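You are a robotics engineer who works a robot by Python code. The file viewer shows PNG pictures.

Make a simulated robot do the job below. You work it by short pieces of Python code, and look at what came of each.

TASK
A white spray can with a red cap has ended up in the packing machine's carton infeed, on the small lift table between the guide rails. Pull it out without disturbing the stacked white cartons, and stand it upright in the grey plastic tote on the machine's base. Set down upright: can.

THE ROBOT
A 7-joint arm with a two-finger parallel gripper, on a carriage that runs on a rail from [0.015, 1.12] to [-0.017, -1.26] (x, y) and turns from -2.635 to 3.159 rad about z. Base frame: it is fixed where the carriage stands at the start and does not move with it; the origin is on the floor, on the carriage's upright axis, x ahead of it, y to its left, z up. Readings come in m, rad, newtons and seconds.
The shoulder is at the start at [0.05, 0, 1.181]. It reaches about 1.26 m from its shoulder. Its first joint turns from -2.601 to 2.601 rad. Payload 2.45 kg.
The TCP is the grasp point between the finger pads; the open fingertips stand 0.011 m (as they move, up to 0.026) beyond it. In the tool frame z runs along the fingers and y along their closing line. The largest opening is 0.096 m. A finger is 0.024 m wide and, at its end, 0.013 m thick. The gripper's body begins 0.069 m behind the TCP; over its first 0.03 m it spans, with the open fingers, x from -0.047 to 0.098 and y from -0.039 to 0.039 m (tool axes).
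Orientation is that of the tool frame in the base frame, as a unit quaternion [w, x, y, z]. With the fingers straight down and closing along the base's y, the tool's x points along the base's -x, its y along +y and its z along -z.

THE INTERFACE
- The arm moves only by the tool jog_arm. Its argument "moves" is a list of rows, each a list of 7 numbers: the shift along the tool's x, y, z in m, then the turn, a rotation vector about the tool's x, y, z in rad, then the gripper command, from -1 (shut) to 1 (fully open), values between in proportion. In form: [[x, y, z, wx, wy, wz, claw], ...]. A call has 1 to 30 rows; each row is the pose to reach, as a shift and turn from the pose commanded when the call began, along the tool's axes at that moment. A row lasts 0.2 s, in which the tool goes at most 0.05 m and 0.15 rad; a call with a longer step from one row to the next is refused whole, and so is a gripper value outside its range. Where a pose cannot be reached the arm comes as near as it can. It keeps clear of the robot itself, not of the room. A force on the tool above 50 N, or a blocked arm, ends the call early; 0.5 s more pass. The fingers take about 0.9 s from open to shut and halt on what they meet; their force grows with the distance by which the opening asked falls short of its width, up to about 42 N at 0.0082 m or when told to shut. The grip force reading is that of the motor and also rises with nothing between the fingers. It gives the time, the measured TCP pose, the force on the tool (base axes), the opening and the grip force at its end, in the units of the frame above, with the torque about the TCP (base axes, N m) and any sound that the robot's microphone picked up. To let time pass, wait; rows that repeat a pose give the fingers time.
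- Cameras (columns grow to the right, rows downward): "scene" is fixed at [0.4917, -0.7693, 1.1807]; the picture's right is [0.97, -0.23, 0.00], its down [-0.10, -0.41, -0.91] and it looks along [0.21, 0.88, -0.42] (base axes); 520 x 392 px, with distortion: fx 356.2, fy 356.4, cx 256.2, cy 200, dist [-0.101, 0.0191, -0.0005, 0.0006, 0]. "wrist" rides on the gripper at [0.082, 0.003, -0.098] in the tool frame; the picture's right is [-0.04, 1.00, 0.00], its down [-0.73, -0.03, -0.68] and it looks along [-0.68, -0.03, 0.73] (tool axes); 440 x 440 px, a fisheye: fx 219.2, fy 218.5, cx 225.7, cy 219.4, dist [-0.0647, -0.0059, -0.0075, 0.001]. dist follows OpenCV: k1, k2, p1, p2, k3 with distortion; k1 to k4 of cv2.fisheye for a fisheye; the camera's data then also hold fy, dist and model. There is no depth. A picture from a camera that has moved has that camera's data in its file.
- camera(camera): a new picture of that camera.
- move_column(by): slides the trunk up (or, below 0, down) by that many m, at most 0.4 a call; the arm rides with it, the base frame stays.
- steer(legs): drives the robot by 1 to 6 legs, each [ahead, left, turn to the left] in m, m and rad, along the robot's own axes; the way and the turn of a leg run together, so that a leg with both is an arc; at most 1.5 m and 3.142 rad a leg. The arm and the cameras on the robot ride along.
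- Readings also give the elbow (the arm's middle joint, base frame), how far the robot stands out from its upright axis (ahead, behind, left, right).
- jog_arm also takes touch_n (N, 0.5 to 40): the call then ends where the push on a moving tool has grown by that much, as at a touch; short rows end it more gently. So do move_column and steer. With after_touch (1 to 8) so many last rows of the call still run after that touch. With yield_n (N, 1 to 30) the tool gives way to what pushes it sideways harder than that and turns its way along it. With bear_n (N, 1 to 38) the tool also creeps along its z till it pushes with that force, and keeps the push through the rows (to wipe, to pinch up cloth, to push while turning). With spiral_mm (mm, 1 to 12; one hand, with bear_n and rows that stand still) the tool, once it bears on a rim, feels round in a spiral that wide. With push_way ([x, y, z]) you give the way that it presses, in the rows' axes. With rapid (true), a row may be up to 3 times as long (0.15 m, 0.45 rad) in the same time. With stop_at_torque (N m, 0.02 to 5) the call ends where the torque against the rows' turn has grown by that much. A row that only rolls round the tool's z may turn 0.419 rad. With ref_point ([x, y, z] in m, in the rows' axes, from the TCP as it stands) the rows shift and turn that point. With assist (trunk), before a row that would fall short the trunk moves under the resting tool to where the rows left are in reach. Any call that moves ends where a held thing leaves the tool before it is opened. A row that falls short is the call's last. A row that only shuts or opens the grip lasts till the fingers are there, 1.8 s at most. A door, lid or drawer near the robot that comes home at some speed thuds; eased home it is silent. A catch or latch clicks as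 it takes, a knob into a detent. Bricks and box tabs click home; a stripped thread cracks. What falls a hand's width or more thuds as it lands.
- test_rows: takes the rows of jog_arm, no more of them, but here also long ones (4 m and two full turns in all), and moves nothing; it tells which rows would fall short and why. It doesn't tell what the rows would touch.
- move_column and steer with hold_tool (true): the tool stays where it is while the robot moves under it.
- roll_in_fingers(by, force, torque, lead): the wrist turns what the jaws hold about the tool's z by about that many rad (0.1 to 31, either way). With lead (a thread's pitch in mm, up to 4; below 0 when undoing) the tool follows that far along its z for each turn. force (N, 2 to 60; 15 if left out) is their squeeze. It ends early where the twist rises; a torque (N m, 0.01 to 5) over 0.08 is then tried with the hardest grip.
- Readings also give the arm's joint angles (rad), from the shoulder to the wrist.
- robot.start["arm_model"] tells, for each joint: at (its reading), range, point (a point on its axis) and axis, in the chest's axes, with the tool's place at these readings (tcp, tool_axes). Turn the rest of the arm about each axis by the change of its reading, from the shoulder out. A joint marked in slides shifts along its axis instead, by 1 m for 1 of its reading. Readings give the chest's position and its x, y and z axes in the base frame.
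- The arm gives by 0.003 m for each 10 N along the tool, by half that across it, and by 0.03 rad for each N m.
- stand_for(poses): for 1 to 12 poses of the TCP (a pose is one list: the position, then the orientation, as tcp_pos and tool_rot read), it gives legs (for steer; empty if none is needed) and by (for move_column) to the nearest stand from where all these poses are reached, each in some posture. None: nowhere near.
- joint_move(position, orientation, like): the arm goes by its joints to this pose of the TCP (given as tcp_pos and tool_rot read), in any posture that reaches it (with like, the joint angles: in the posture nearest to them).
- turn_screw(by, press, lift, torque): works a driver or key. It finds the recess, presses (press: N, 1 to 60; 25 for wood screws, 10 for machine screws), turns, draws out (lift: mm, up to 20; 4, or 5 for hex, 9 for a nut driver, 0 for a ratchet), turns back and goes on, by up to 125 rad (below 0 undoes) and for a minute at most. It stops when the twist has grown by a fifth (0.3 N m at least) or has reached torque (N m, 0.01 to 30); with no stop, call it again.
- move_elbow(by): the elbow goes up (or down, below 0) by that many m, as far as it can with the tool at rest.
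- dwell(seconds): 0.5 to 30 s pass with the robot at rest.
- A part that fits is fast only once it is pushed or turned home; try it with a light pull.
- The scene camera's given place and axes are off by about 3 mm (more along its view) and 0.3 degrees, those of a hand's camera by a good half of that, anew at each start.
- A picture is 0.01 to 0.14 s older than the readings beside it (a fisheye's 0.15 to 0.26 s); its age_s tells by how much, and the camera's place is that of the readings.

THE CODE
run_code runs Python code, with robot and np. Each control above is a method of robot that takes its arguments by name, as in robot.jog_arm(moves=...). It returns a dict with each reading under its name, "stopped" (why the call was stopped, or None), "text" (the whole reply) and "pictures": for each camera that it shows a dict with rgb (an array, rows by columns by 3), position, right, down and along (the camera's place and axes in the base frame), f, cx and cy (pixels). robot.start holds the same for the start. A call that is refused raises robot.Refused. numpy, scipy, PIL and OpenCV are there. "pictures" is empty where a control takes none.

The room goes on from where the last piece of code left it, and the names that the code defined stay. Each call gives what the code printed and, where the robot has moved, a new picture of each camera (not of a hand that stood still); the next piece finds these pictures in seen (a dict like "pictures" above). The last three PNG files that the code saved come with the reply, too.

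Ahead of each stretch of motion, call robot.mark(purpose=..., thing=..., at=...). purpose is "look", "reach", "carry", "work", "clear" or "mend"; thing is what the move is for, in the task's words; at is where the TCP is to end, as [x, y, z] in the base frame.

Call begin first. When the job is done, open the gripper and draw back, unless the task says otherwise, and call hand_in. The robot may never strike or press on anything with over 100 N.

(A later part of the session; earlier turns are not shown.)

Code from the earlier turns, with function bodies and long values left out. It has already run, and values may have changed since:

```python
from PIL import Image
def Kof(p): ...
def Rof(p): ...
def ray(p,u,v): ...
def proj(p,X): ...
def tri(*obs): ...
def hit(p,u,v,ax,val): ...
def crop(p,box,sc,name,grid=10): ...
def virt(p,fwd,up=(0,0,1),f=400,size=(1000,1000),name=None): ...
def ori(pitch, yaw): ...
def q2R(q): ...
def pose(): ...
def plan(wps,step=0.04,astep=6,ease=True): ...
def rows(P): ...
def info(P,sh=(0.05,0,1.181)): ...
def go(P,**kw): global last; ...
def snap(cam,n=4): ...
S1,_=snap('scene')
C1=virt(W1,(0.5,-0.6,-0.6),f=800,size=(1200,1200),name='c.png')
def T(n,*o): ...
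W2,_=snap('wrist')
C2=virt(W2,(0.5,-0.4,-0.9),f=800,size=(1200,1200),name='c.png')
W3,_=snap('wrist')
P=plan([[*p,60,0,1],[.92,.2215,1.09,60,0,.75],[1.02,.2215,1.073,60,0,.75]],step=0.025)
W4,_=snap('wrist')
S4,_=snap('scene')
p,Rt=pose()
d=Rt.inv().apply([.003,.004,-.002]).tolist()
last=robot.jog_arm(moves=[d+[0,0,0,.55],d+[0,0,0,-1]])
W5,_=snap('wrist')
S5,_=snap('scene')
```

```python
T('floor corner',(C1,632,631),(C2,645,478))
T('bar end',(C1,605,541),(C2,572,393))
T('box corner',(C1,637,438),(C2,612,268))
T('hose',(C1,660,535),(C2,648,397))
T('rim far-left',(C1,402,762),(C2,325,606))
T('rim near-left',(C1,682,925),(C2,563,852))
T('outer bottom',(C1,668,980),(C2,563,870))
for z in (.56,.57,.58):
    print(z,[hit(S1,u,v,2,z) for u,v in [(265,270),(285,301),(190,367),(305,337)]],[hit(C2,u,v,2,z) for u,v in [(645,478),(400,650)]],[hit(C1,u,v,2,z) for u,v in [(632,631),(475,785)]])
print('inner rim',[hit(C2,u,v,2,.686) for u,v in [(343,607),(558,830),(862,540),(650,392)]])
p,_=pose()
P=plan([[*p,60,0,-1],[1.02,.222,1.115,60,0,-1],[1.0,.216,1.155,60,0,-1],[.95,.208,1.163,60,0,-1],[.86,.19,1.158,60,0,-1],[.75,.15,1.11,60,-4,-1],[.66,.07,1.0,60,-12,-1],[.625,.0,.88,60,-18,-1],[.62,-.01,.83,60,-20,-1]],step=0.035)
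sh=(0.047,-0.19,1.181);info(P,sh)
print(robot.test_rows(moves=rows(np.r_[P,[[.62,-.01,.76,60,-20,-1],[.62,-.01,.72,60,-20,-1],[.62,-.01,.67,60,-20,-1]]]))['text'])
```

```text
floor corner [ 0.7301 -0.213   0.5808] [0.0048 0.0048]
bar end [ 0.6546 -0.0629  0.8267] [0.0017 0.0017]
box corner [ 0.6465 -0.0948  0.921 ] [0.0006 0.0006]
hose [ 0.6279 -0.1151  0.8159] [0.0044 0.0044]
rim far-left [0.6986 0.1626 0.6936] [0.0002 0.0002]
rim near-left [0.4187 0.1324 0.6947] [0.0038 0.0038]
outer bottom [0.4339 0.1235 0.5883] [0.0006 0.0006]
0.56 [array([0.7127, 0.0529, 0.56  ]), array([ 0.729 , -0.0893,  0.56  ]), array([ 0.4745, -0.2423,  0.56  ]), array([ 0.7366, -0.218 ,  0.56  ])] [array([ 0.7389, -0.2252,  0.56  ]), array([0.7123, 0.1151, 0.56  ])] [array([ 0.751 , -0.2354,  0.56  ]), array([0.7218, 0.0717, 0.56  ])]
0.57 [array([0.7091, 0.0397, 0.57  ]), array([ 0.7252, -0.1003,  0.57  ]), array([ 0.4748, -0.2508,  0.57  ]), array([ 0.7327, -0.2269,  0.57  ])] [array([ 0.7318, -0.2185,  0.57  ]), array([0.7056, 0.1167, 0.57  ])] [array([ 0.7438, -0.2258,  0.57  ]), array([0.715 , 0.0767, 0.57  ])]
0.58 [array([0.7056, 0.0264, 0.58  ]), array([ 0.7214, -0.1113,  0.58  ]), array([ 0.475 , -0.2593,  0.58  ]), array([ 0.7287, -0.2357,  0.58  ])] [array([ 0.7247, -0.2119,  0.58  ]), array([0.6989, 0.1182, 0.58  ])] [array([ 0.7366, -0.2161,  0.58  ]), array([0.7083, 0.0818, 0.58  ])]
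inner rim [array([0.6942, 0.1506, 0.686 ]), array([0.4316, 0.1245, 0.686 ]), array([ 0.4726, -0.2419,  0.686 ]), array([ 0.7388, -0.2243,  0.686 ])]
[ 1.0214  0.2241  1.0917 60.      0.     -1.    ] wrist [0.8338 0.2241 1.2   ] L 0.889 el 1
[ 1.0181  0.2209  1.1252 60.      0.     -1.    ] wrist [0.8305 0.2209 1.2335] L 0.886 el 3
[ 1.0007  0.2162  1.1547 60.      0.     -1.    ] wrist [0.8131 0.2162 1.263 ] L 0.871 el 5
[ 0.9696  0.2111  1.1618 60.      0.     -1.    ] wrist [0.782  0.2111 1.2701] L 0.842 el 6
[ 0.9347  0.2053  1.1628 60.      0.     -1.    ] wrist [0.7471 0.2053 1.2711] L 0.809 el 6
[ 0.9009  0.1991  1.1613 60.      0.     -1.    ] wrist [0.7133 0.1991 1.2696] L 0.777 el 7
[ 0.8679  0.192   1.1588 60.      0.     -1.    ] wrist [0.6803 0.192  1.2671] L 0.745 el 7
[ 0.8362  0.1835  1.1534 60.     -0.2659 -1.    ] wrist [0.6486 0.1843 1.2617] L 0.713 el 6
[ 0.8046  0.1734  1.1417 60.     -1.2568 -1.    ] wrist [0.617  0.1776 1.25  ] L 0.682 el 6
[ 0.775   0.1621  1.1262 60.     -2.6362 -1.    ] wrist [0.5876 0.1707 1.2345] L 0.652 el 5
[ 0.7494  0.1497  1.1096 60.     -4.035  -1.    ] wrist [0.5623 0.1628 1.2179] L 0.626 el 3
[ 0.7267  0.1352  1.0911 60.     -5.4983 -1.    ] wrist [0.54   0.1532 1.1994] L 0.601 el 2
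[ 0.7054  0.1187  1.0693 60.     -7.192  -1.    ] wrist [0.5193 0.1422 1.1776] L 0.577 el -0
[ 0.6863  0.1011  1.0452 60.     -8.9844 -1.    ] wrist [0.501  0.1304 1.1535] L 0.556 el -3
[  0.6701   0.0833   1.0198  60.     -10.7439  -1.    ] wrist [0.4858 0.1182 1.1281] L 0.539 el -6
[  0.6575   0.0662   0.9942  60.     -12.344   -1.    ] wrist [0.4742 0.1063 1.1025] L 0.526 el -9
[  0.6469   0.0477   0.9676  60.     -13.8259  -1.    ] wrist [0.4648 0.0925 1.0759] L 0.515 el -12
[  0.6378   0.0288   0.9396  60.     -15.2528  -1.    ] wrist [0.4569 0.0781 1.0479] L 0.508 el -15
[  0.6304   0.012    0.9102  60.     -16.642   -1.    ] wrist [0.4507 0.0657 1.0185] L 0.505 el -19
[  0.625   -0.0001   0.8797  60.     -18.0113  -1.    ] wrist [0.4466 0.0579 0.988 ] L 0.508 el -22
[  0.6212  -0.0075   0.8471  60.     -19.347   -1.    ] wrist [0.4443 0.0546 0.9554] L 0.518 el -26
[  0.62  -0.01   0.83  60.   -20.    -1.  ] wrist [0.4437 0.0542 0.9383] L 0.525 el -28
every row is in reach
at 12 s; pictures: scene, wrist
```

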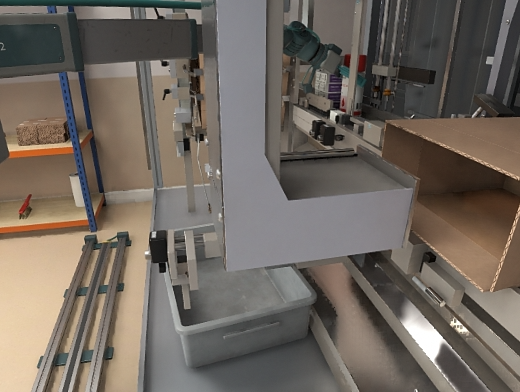

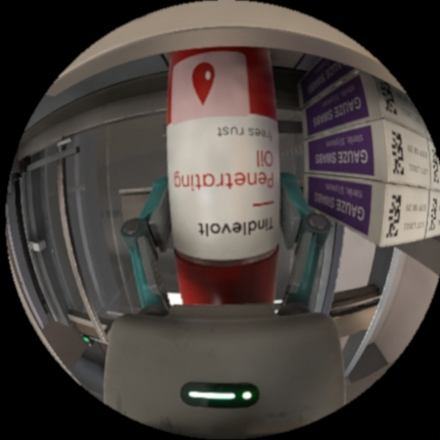

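```python
p,_=pose()
P=plan([[*p,60,0,-1],[1.02,.222,1.115,60,0,-1],[1.0,.216,1.155,60,0,-1],[.95,.208,1.163,60,0,-1],[.86,.19,1.158,60,0,-1],[.75,.155,1.11,60,0,-1],[.665,.095,1.0,60,0,-1],[.633,.052,.88,60,0,-1],[.628,.042,.80,60,0,-1],[.628,.04,.716,60,0,-1]],step=0.035)
t=robot.test_rows(moves=rows(P))['text'];print(len(P),t)
assert 'every row' in t
robot.mark(purpose='carry',thing='white spray can with a red cap',at=[.628,.04,.686])
go(P)
W6,_=snap('wrist');S6,_=snap('scene')
A6=virt(W6,(1,0,0),f=450,size=(1400,1400),name='a.png')
crop(S6,(130,150,340,392),5,'b.png')
```

```text
24 every row is in reach
clock: 17.5
tcp_pos: [0.6298, 0.0413, 0.7142]
tool_rot: [0.501, -0.002, 0.865, 0.002]
force: [0.6, -0.2, -2.9]
moment: [-0.01, -0.01, 0.0]
finger_gap: 0.0658
finger_force: 40.5
joint angles: [-0.532, 0.908, 0.063, 0.058, -1.73, -0.457, 2.028]
elbow: [0.3744, -0.0, 0.8825]
joints allow a turn about the tool's z of: [0.873, -5.061]
trunk travel left (down, up): [-0.686, 0.024]
robot x, y, heading: [-0.0013, -0.1894, -0.005]
stands out: [0.658, 0.218, 1.522, 1.281]
chest position: [-0.0025, -0.1898, 1.1809]
chest axes: [[1.0, -0.0021, -0.0002], [0.0021, 1.0, -0.0001], [0.0002, 0.0001, 1.0]]
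at 17 s; pictures: scene, wrist, a.png, b.png
```

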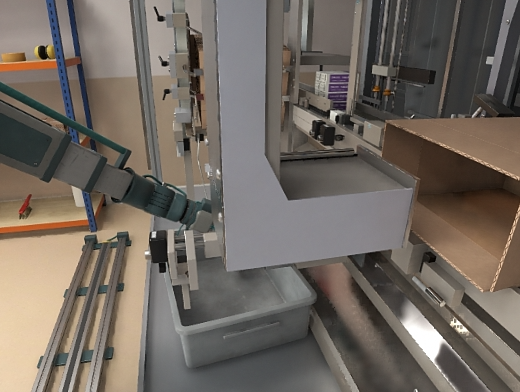

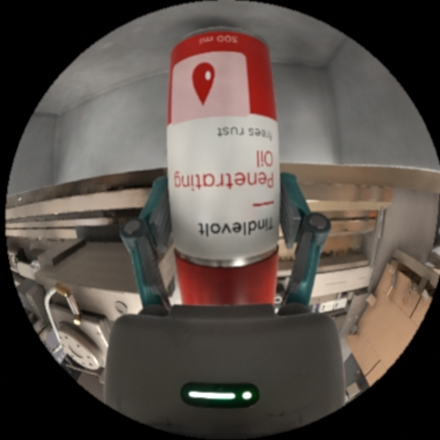

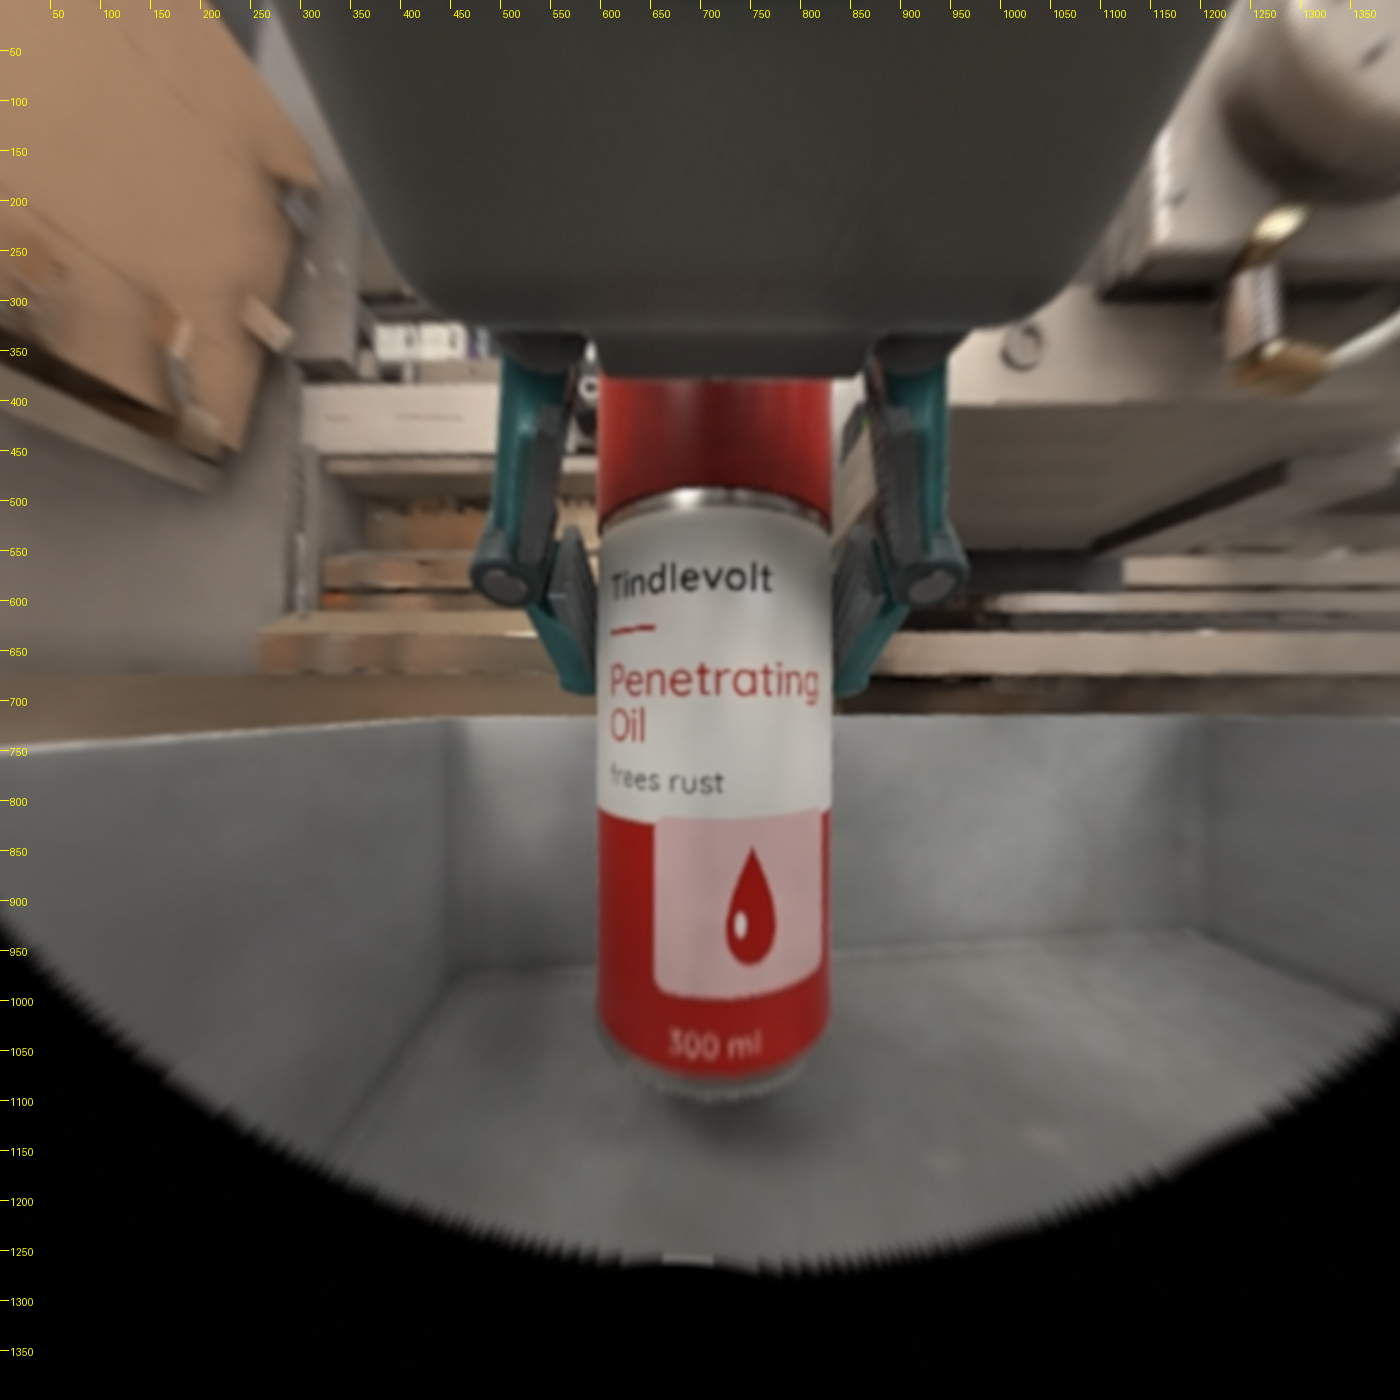

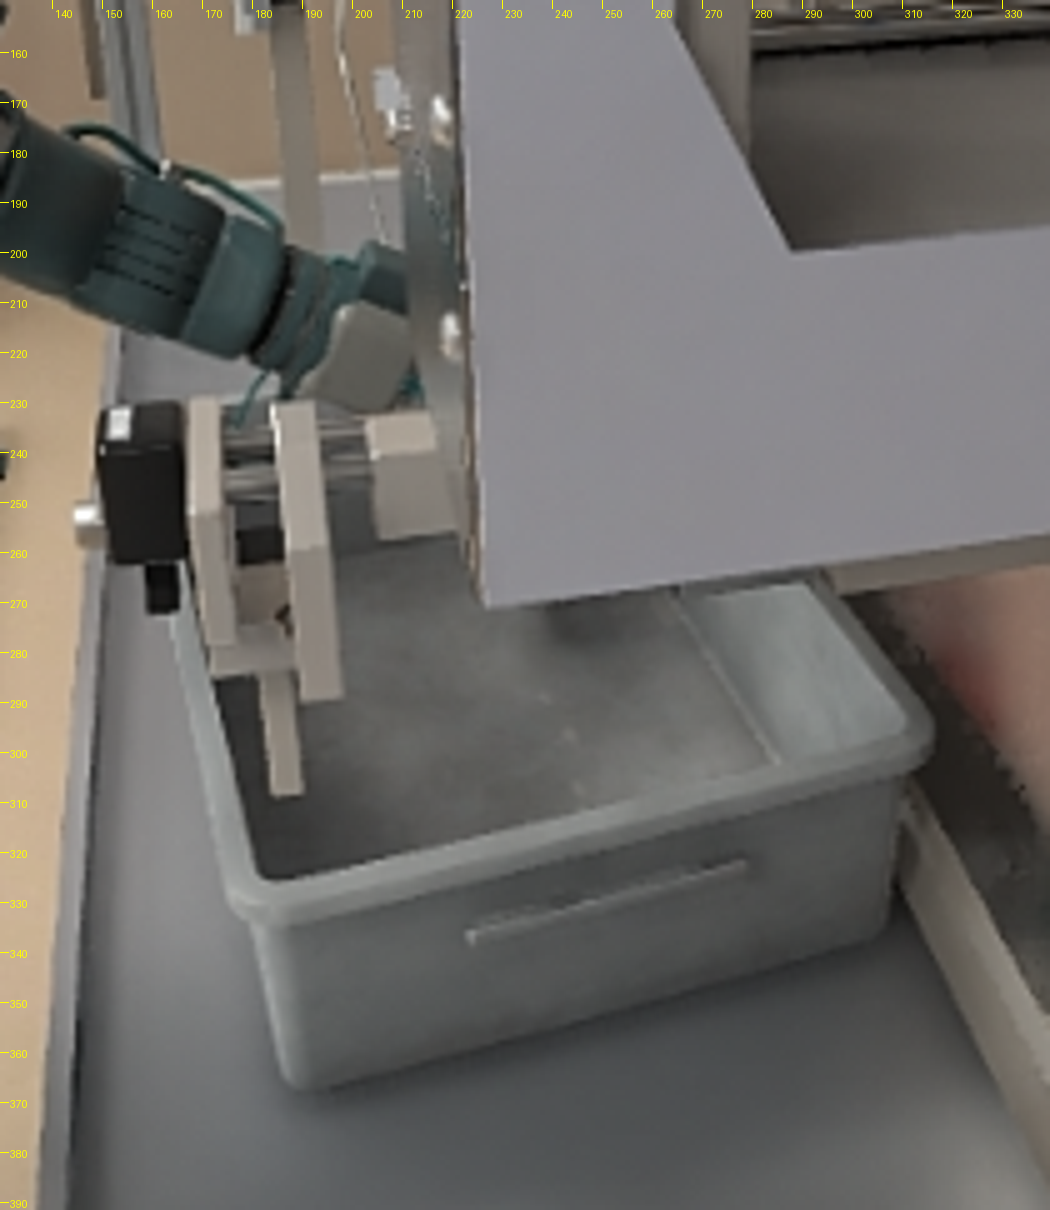

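```python
p,Rt=pose()
mv=[Rt.inv().apply([0,0,-dz]).tolist()+[0,0,0,-1] for dz in [.005,.01,.015,.019,.022,.025,.028,.031,.034,.037,.04,.043]]
robot.mark(purpose='carry',thing='white spray can with a red cap',at=[.63,.041,.686])
last=robot.jog_arm(moves=mv,touch_n=3.0);print(last['text'])
W7,_=snap('wrist');S7,_=snap('scene')
A7=virt(W7,(1,0,0),f=450,size=(1400,1400),name='a.png')
crop(S7,(130,150,340,392),5,'b.png')
```

```text
clock: 20.6
tcp_pos: [0.6294, 0.0405, 0.676]
tool_rot: [0.501, -0.002, 0.865, 0.002]
force: [0.3, -0.3, -3.2]
moment: [-0.02, -0.02, 0.0]
finger_gap: 0.0658
finger_force: 40.5
joint angles: [-0.531, 0.855, 0.075, 0.07, -1.833, -0.466, 2.143]
elbow: [0.3741, 0.001, 0.8521]
joints allow a turn about the tool's z of: [0.873, -5.061]
trunk travel left (down, up): [-0.686, 0.024]
robot x, y, heading: [-0.0013, -0.1894, -0.005]
stands out: [0.657, 0.218, 1.522, 1.281]
chest position: [-0.0026, -0.1899, 1.1808]
chest axes: [[1.0, -0.0021, -0.0001], [0.0021, 1.0, -0.0001], [0.0001, 0.0001, 1.0]]
stopped in row 12: the force on the tool changed by as much as was asked; the commanded pose now lies on the row's line, as far along as the tool got
at 21 s; pictures: scene, wrist, a.png, b.png
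```

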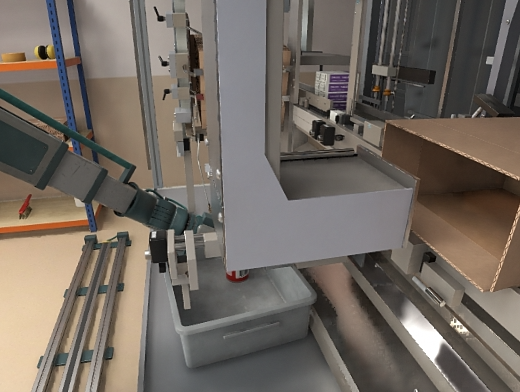

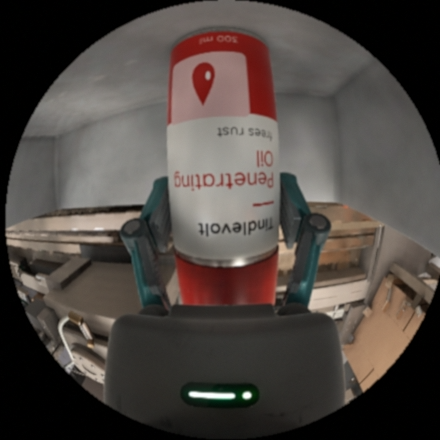

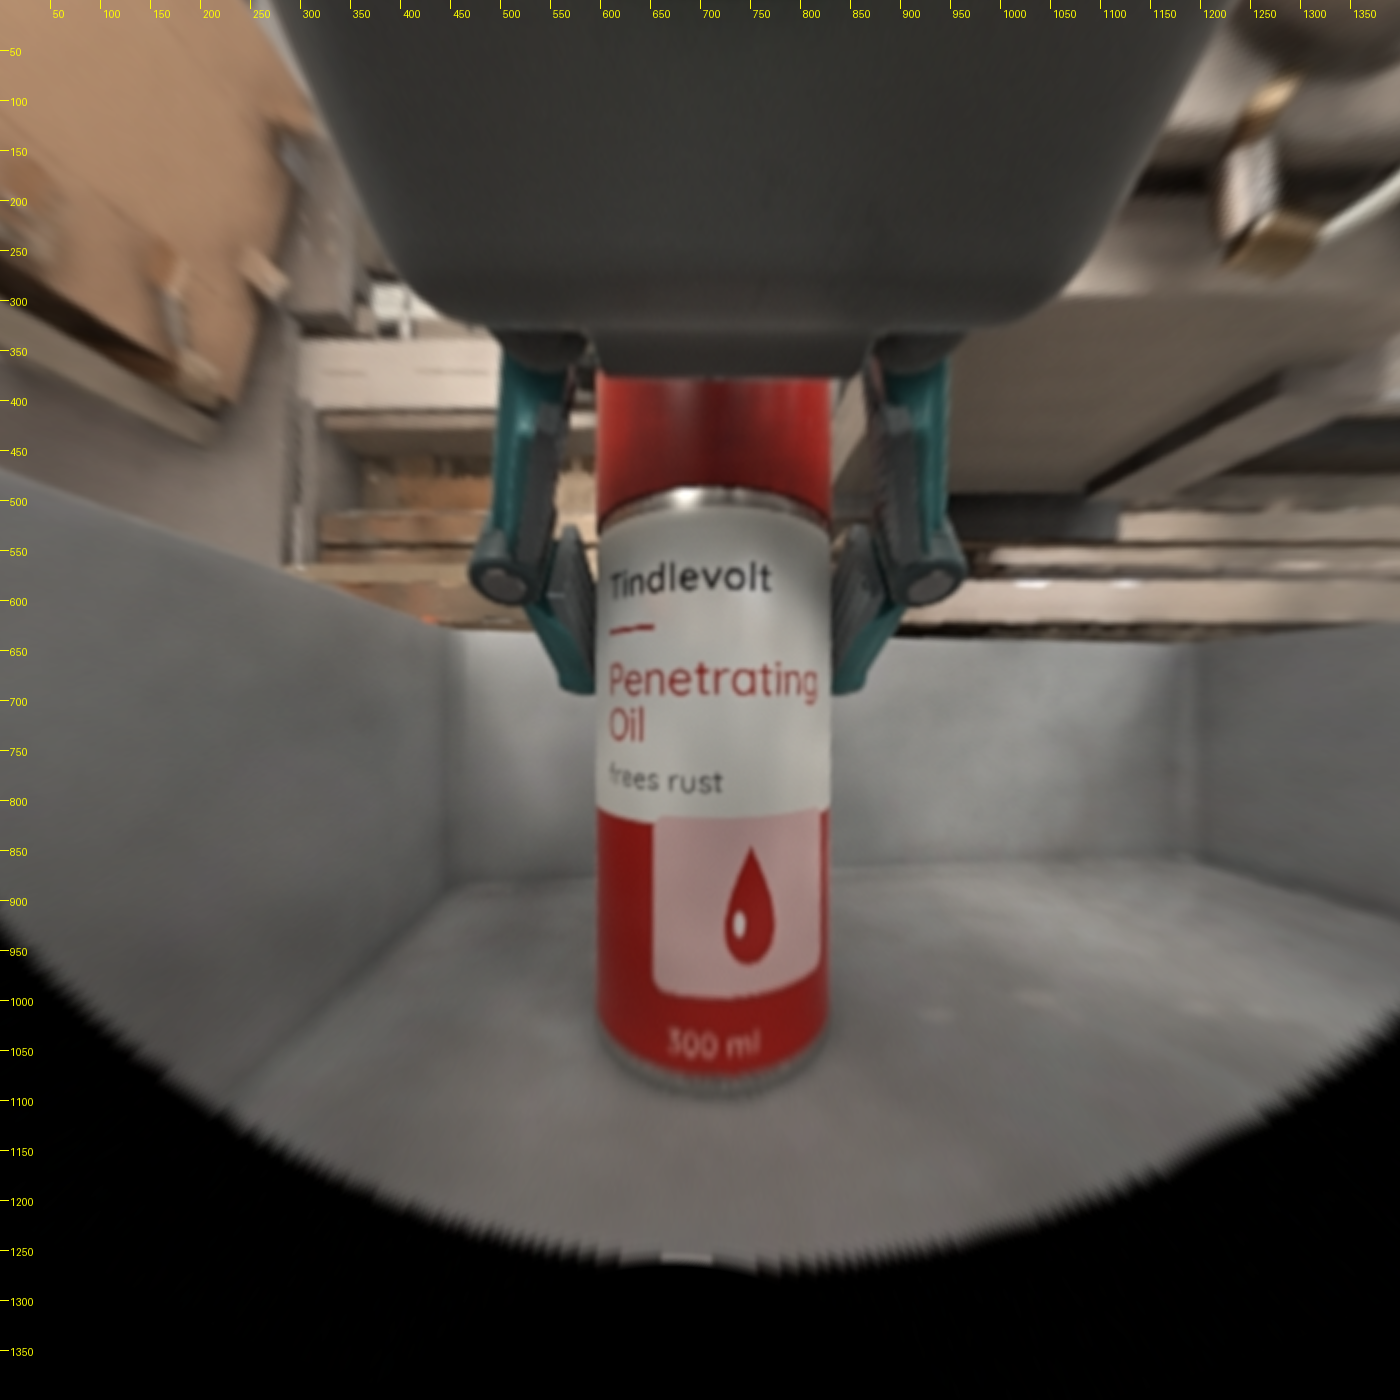

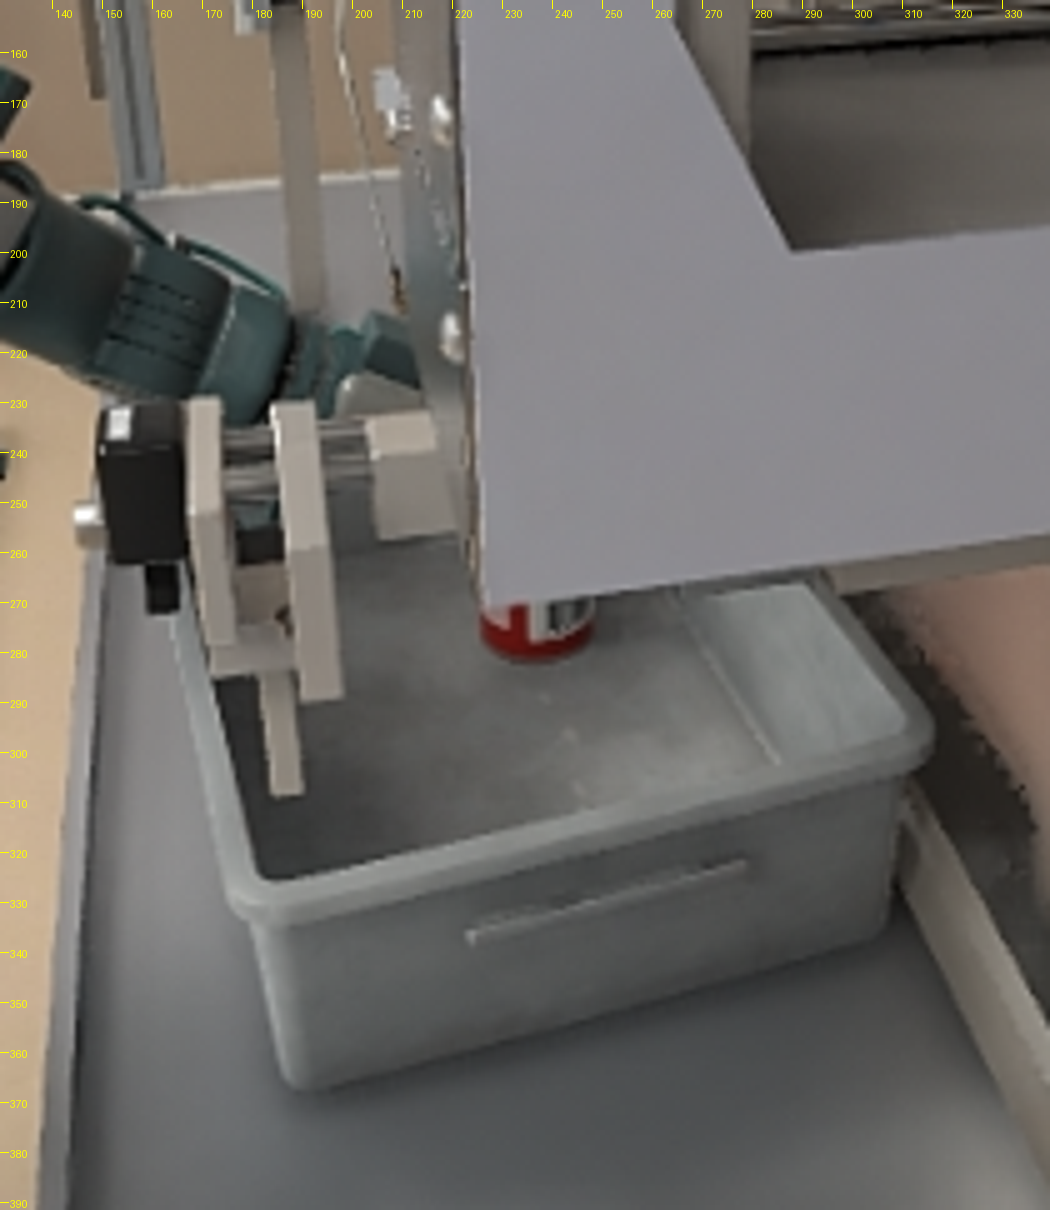

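```python
p,Rt=pose()
d=Rt.inv().apply([0,0,-.0012]).tolist()
last=robot.jog_arm(moves=[d+[0,0,0,-1]]);print(last['tcp_pos'],last['force'],last['moment'])
if last['force'][2]>-2.0:
    p,Rt=pose()
    P=plan([[*p,60,0,1],[.616,.0405,.72,60,0,1],[.597,.042,.78,60,0,1],[.58,.07,.89,60,0,1]],step=0.035)
    mv=[[0,0,0,0,0,0,1]]+rows(P)
    t=robot.test_rows(moves=mv)['text'];print(t)
    assert 'every row' in t
    robot.mark(purpose='clear',thing='white spray can with a red cap',at=[.58,.07,.89])
    last=robot.jog_arm(moves=mv);print(last['text'])
    W8,_=snap('wrist');S8,_=snap('scene')
    A8=virt(W8,(1,0,0),f=450,size=(1400,1400),name='a.png')
    crop(S8,(130,150,340,392),5,'b.png')
    Image.fromarray(np.hstack([S1['rgb'][40:130,295:385],S8['rgb'][40:130,295:385]])).resize((1440,720),Image.BICUBIC).save('c.png')
```

```text
[0.6289, 0.0407, 0.6759] [-0.6, -0.5, 1.4] [-0.03, 0.04, -0.01]
every row is in reach
clock: 24.5
tcp_pos: [0.581, 0.0696, 0.8884]
tool_rot: [0.498, 0.003, 0.867, -0.002]
force: [1.5, 0.4, 0.3]
moment: [0.0, 0.01, 0.02]
finger_gap: 0.0954
finger_force: 0.0
joint angles: [-0.649, 1.173, 0.009, 0.003, -1.213, -0.597, 1.513]
elbow: [0.3183, 0.0177, 1.0359]
joints allow a turn about the tool's z of: [1.396, -4.538]
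trunk travel left (down, up): [-0.686, 0.024]
robot x, y, heading: [-0.0013, -0.1894, -0.005]
stands out: [0.599, 0.219, 1.522, 1.281]
chest position: [-0.0027, -0.1899, 1.1809]
chest axes: [[1.0, -0.0021, 0.0], [0.0021, 1.0, 0.0], [0.0, 0.0, 1.0]]
at 24 s; pictures: scene, wrist, a.png, b.png, c.png
```

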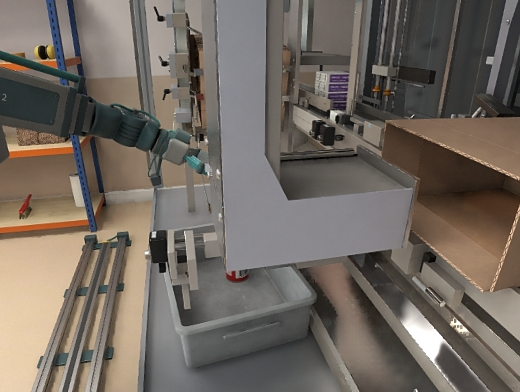

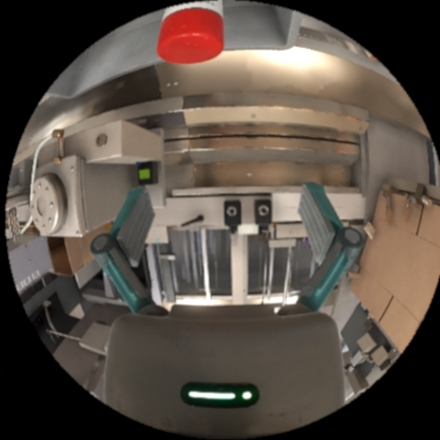

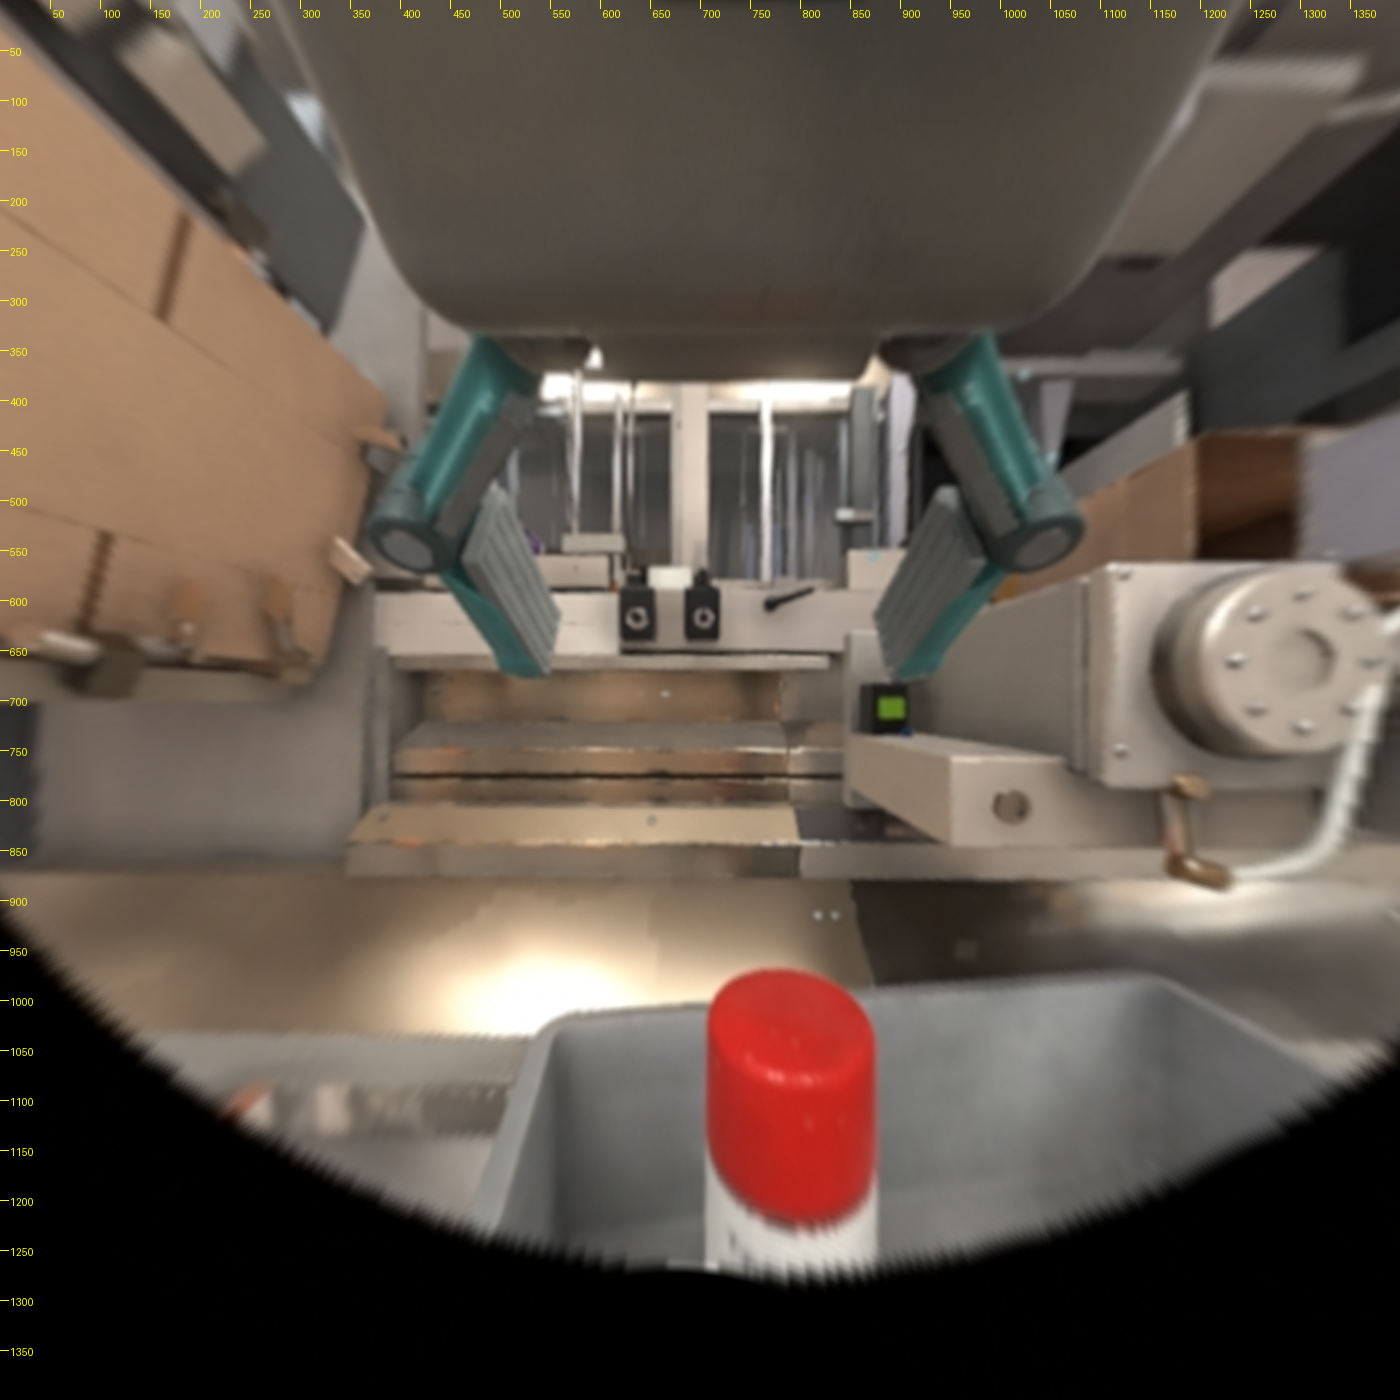

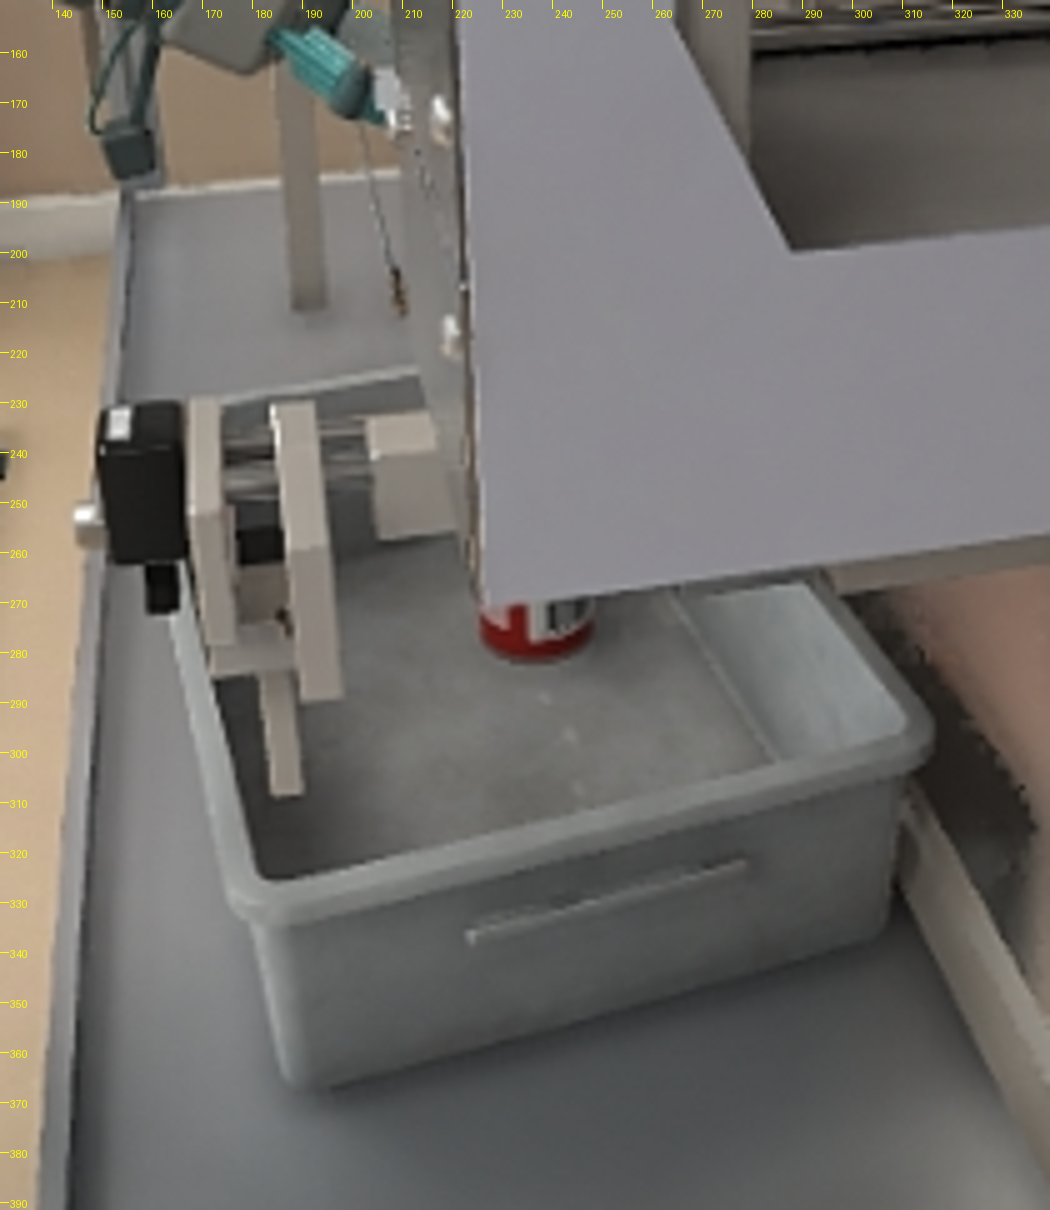

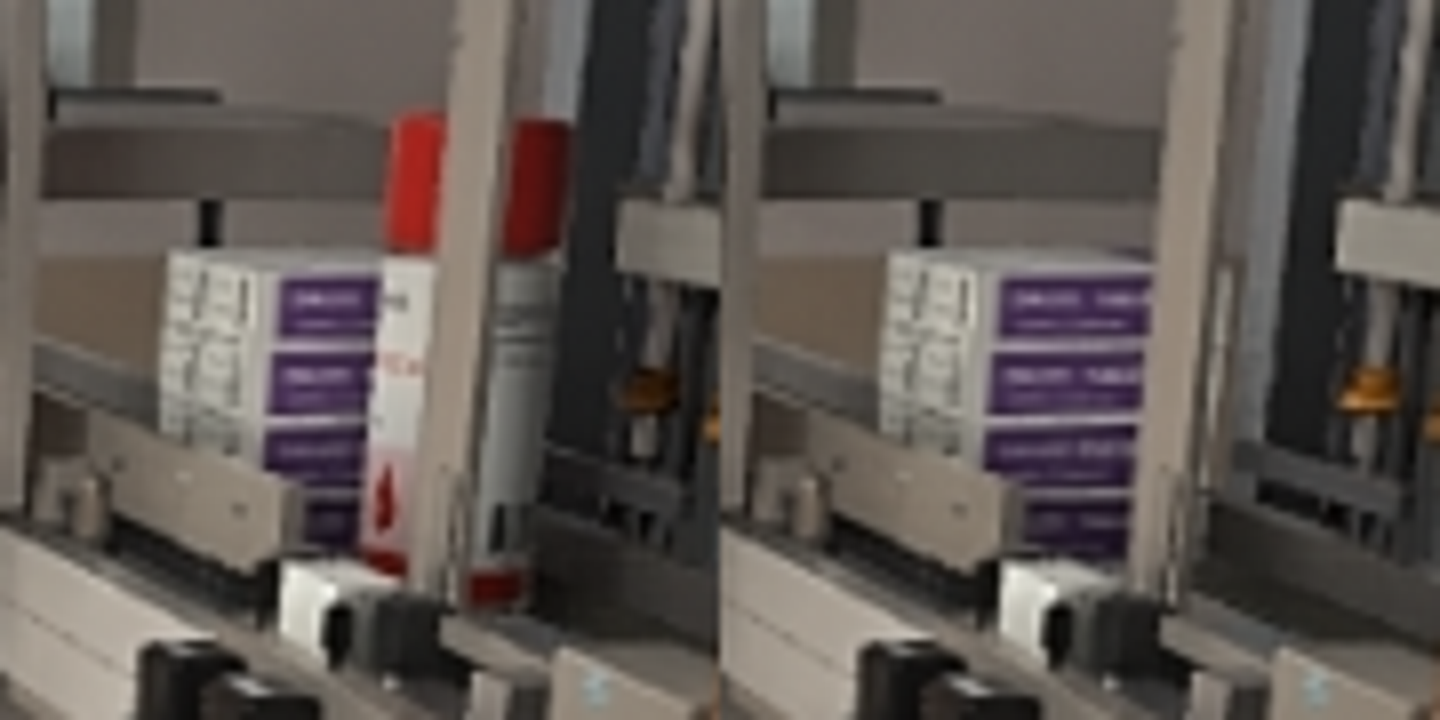

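Request:
hand_in()

```text
Handed in.
```

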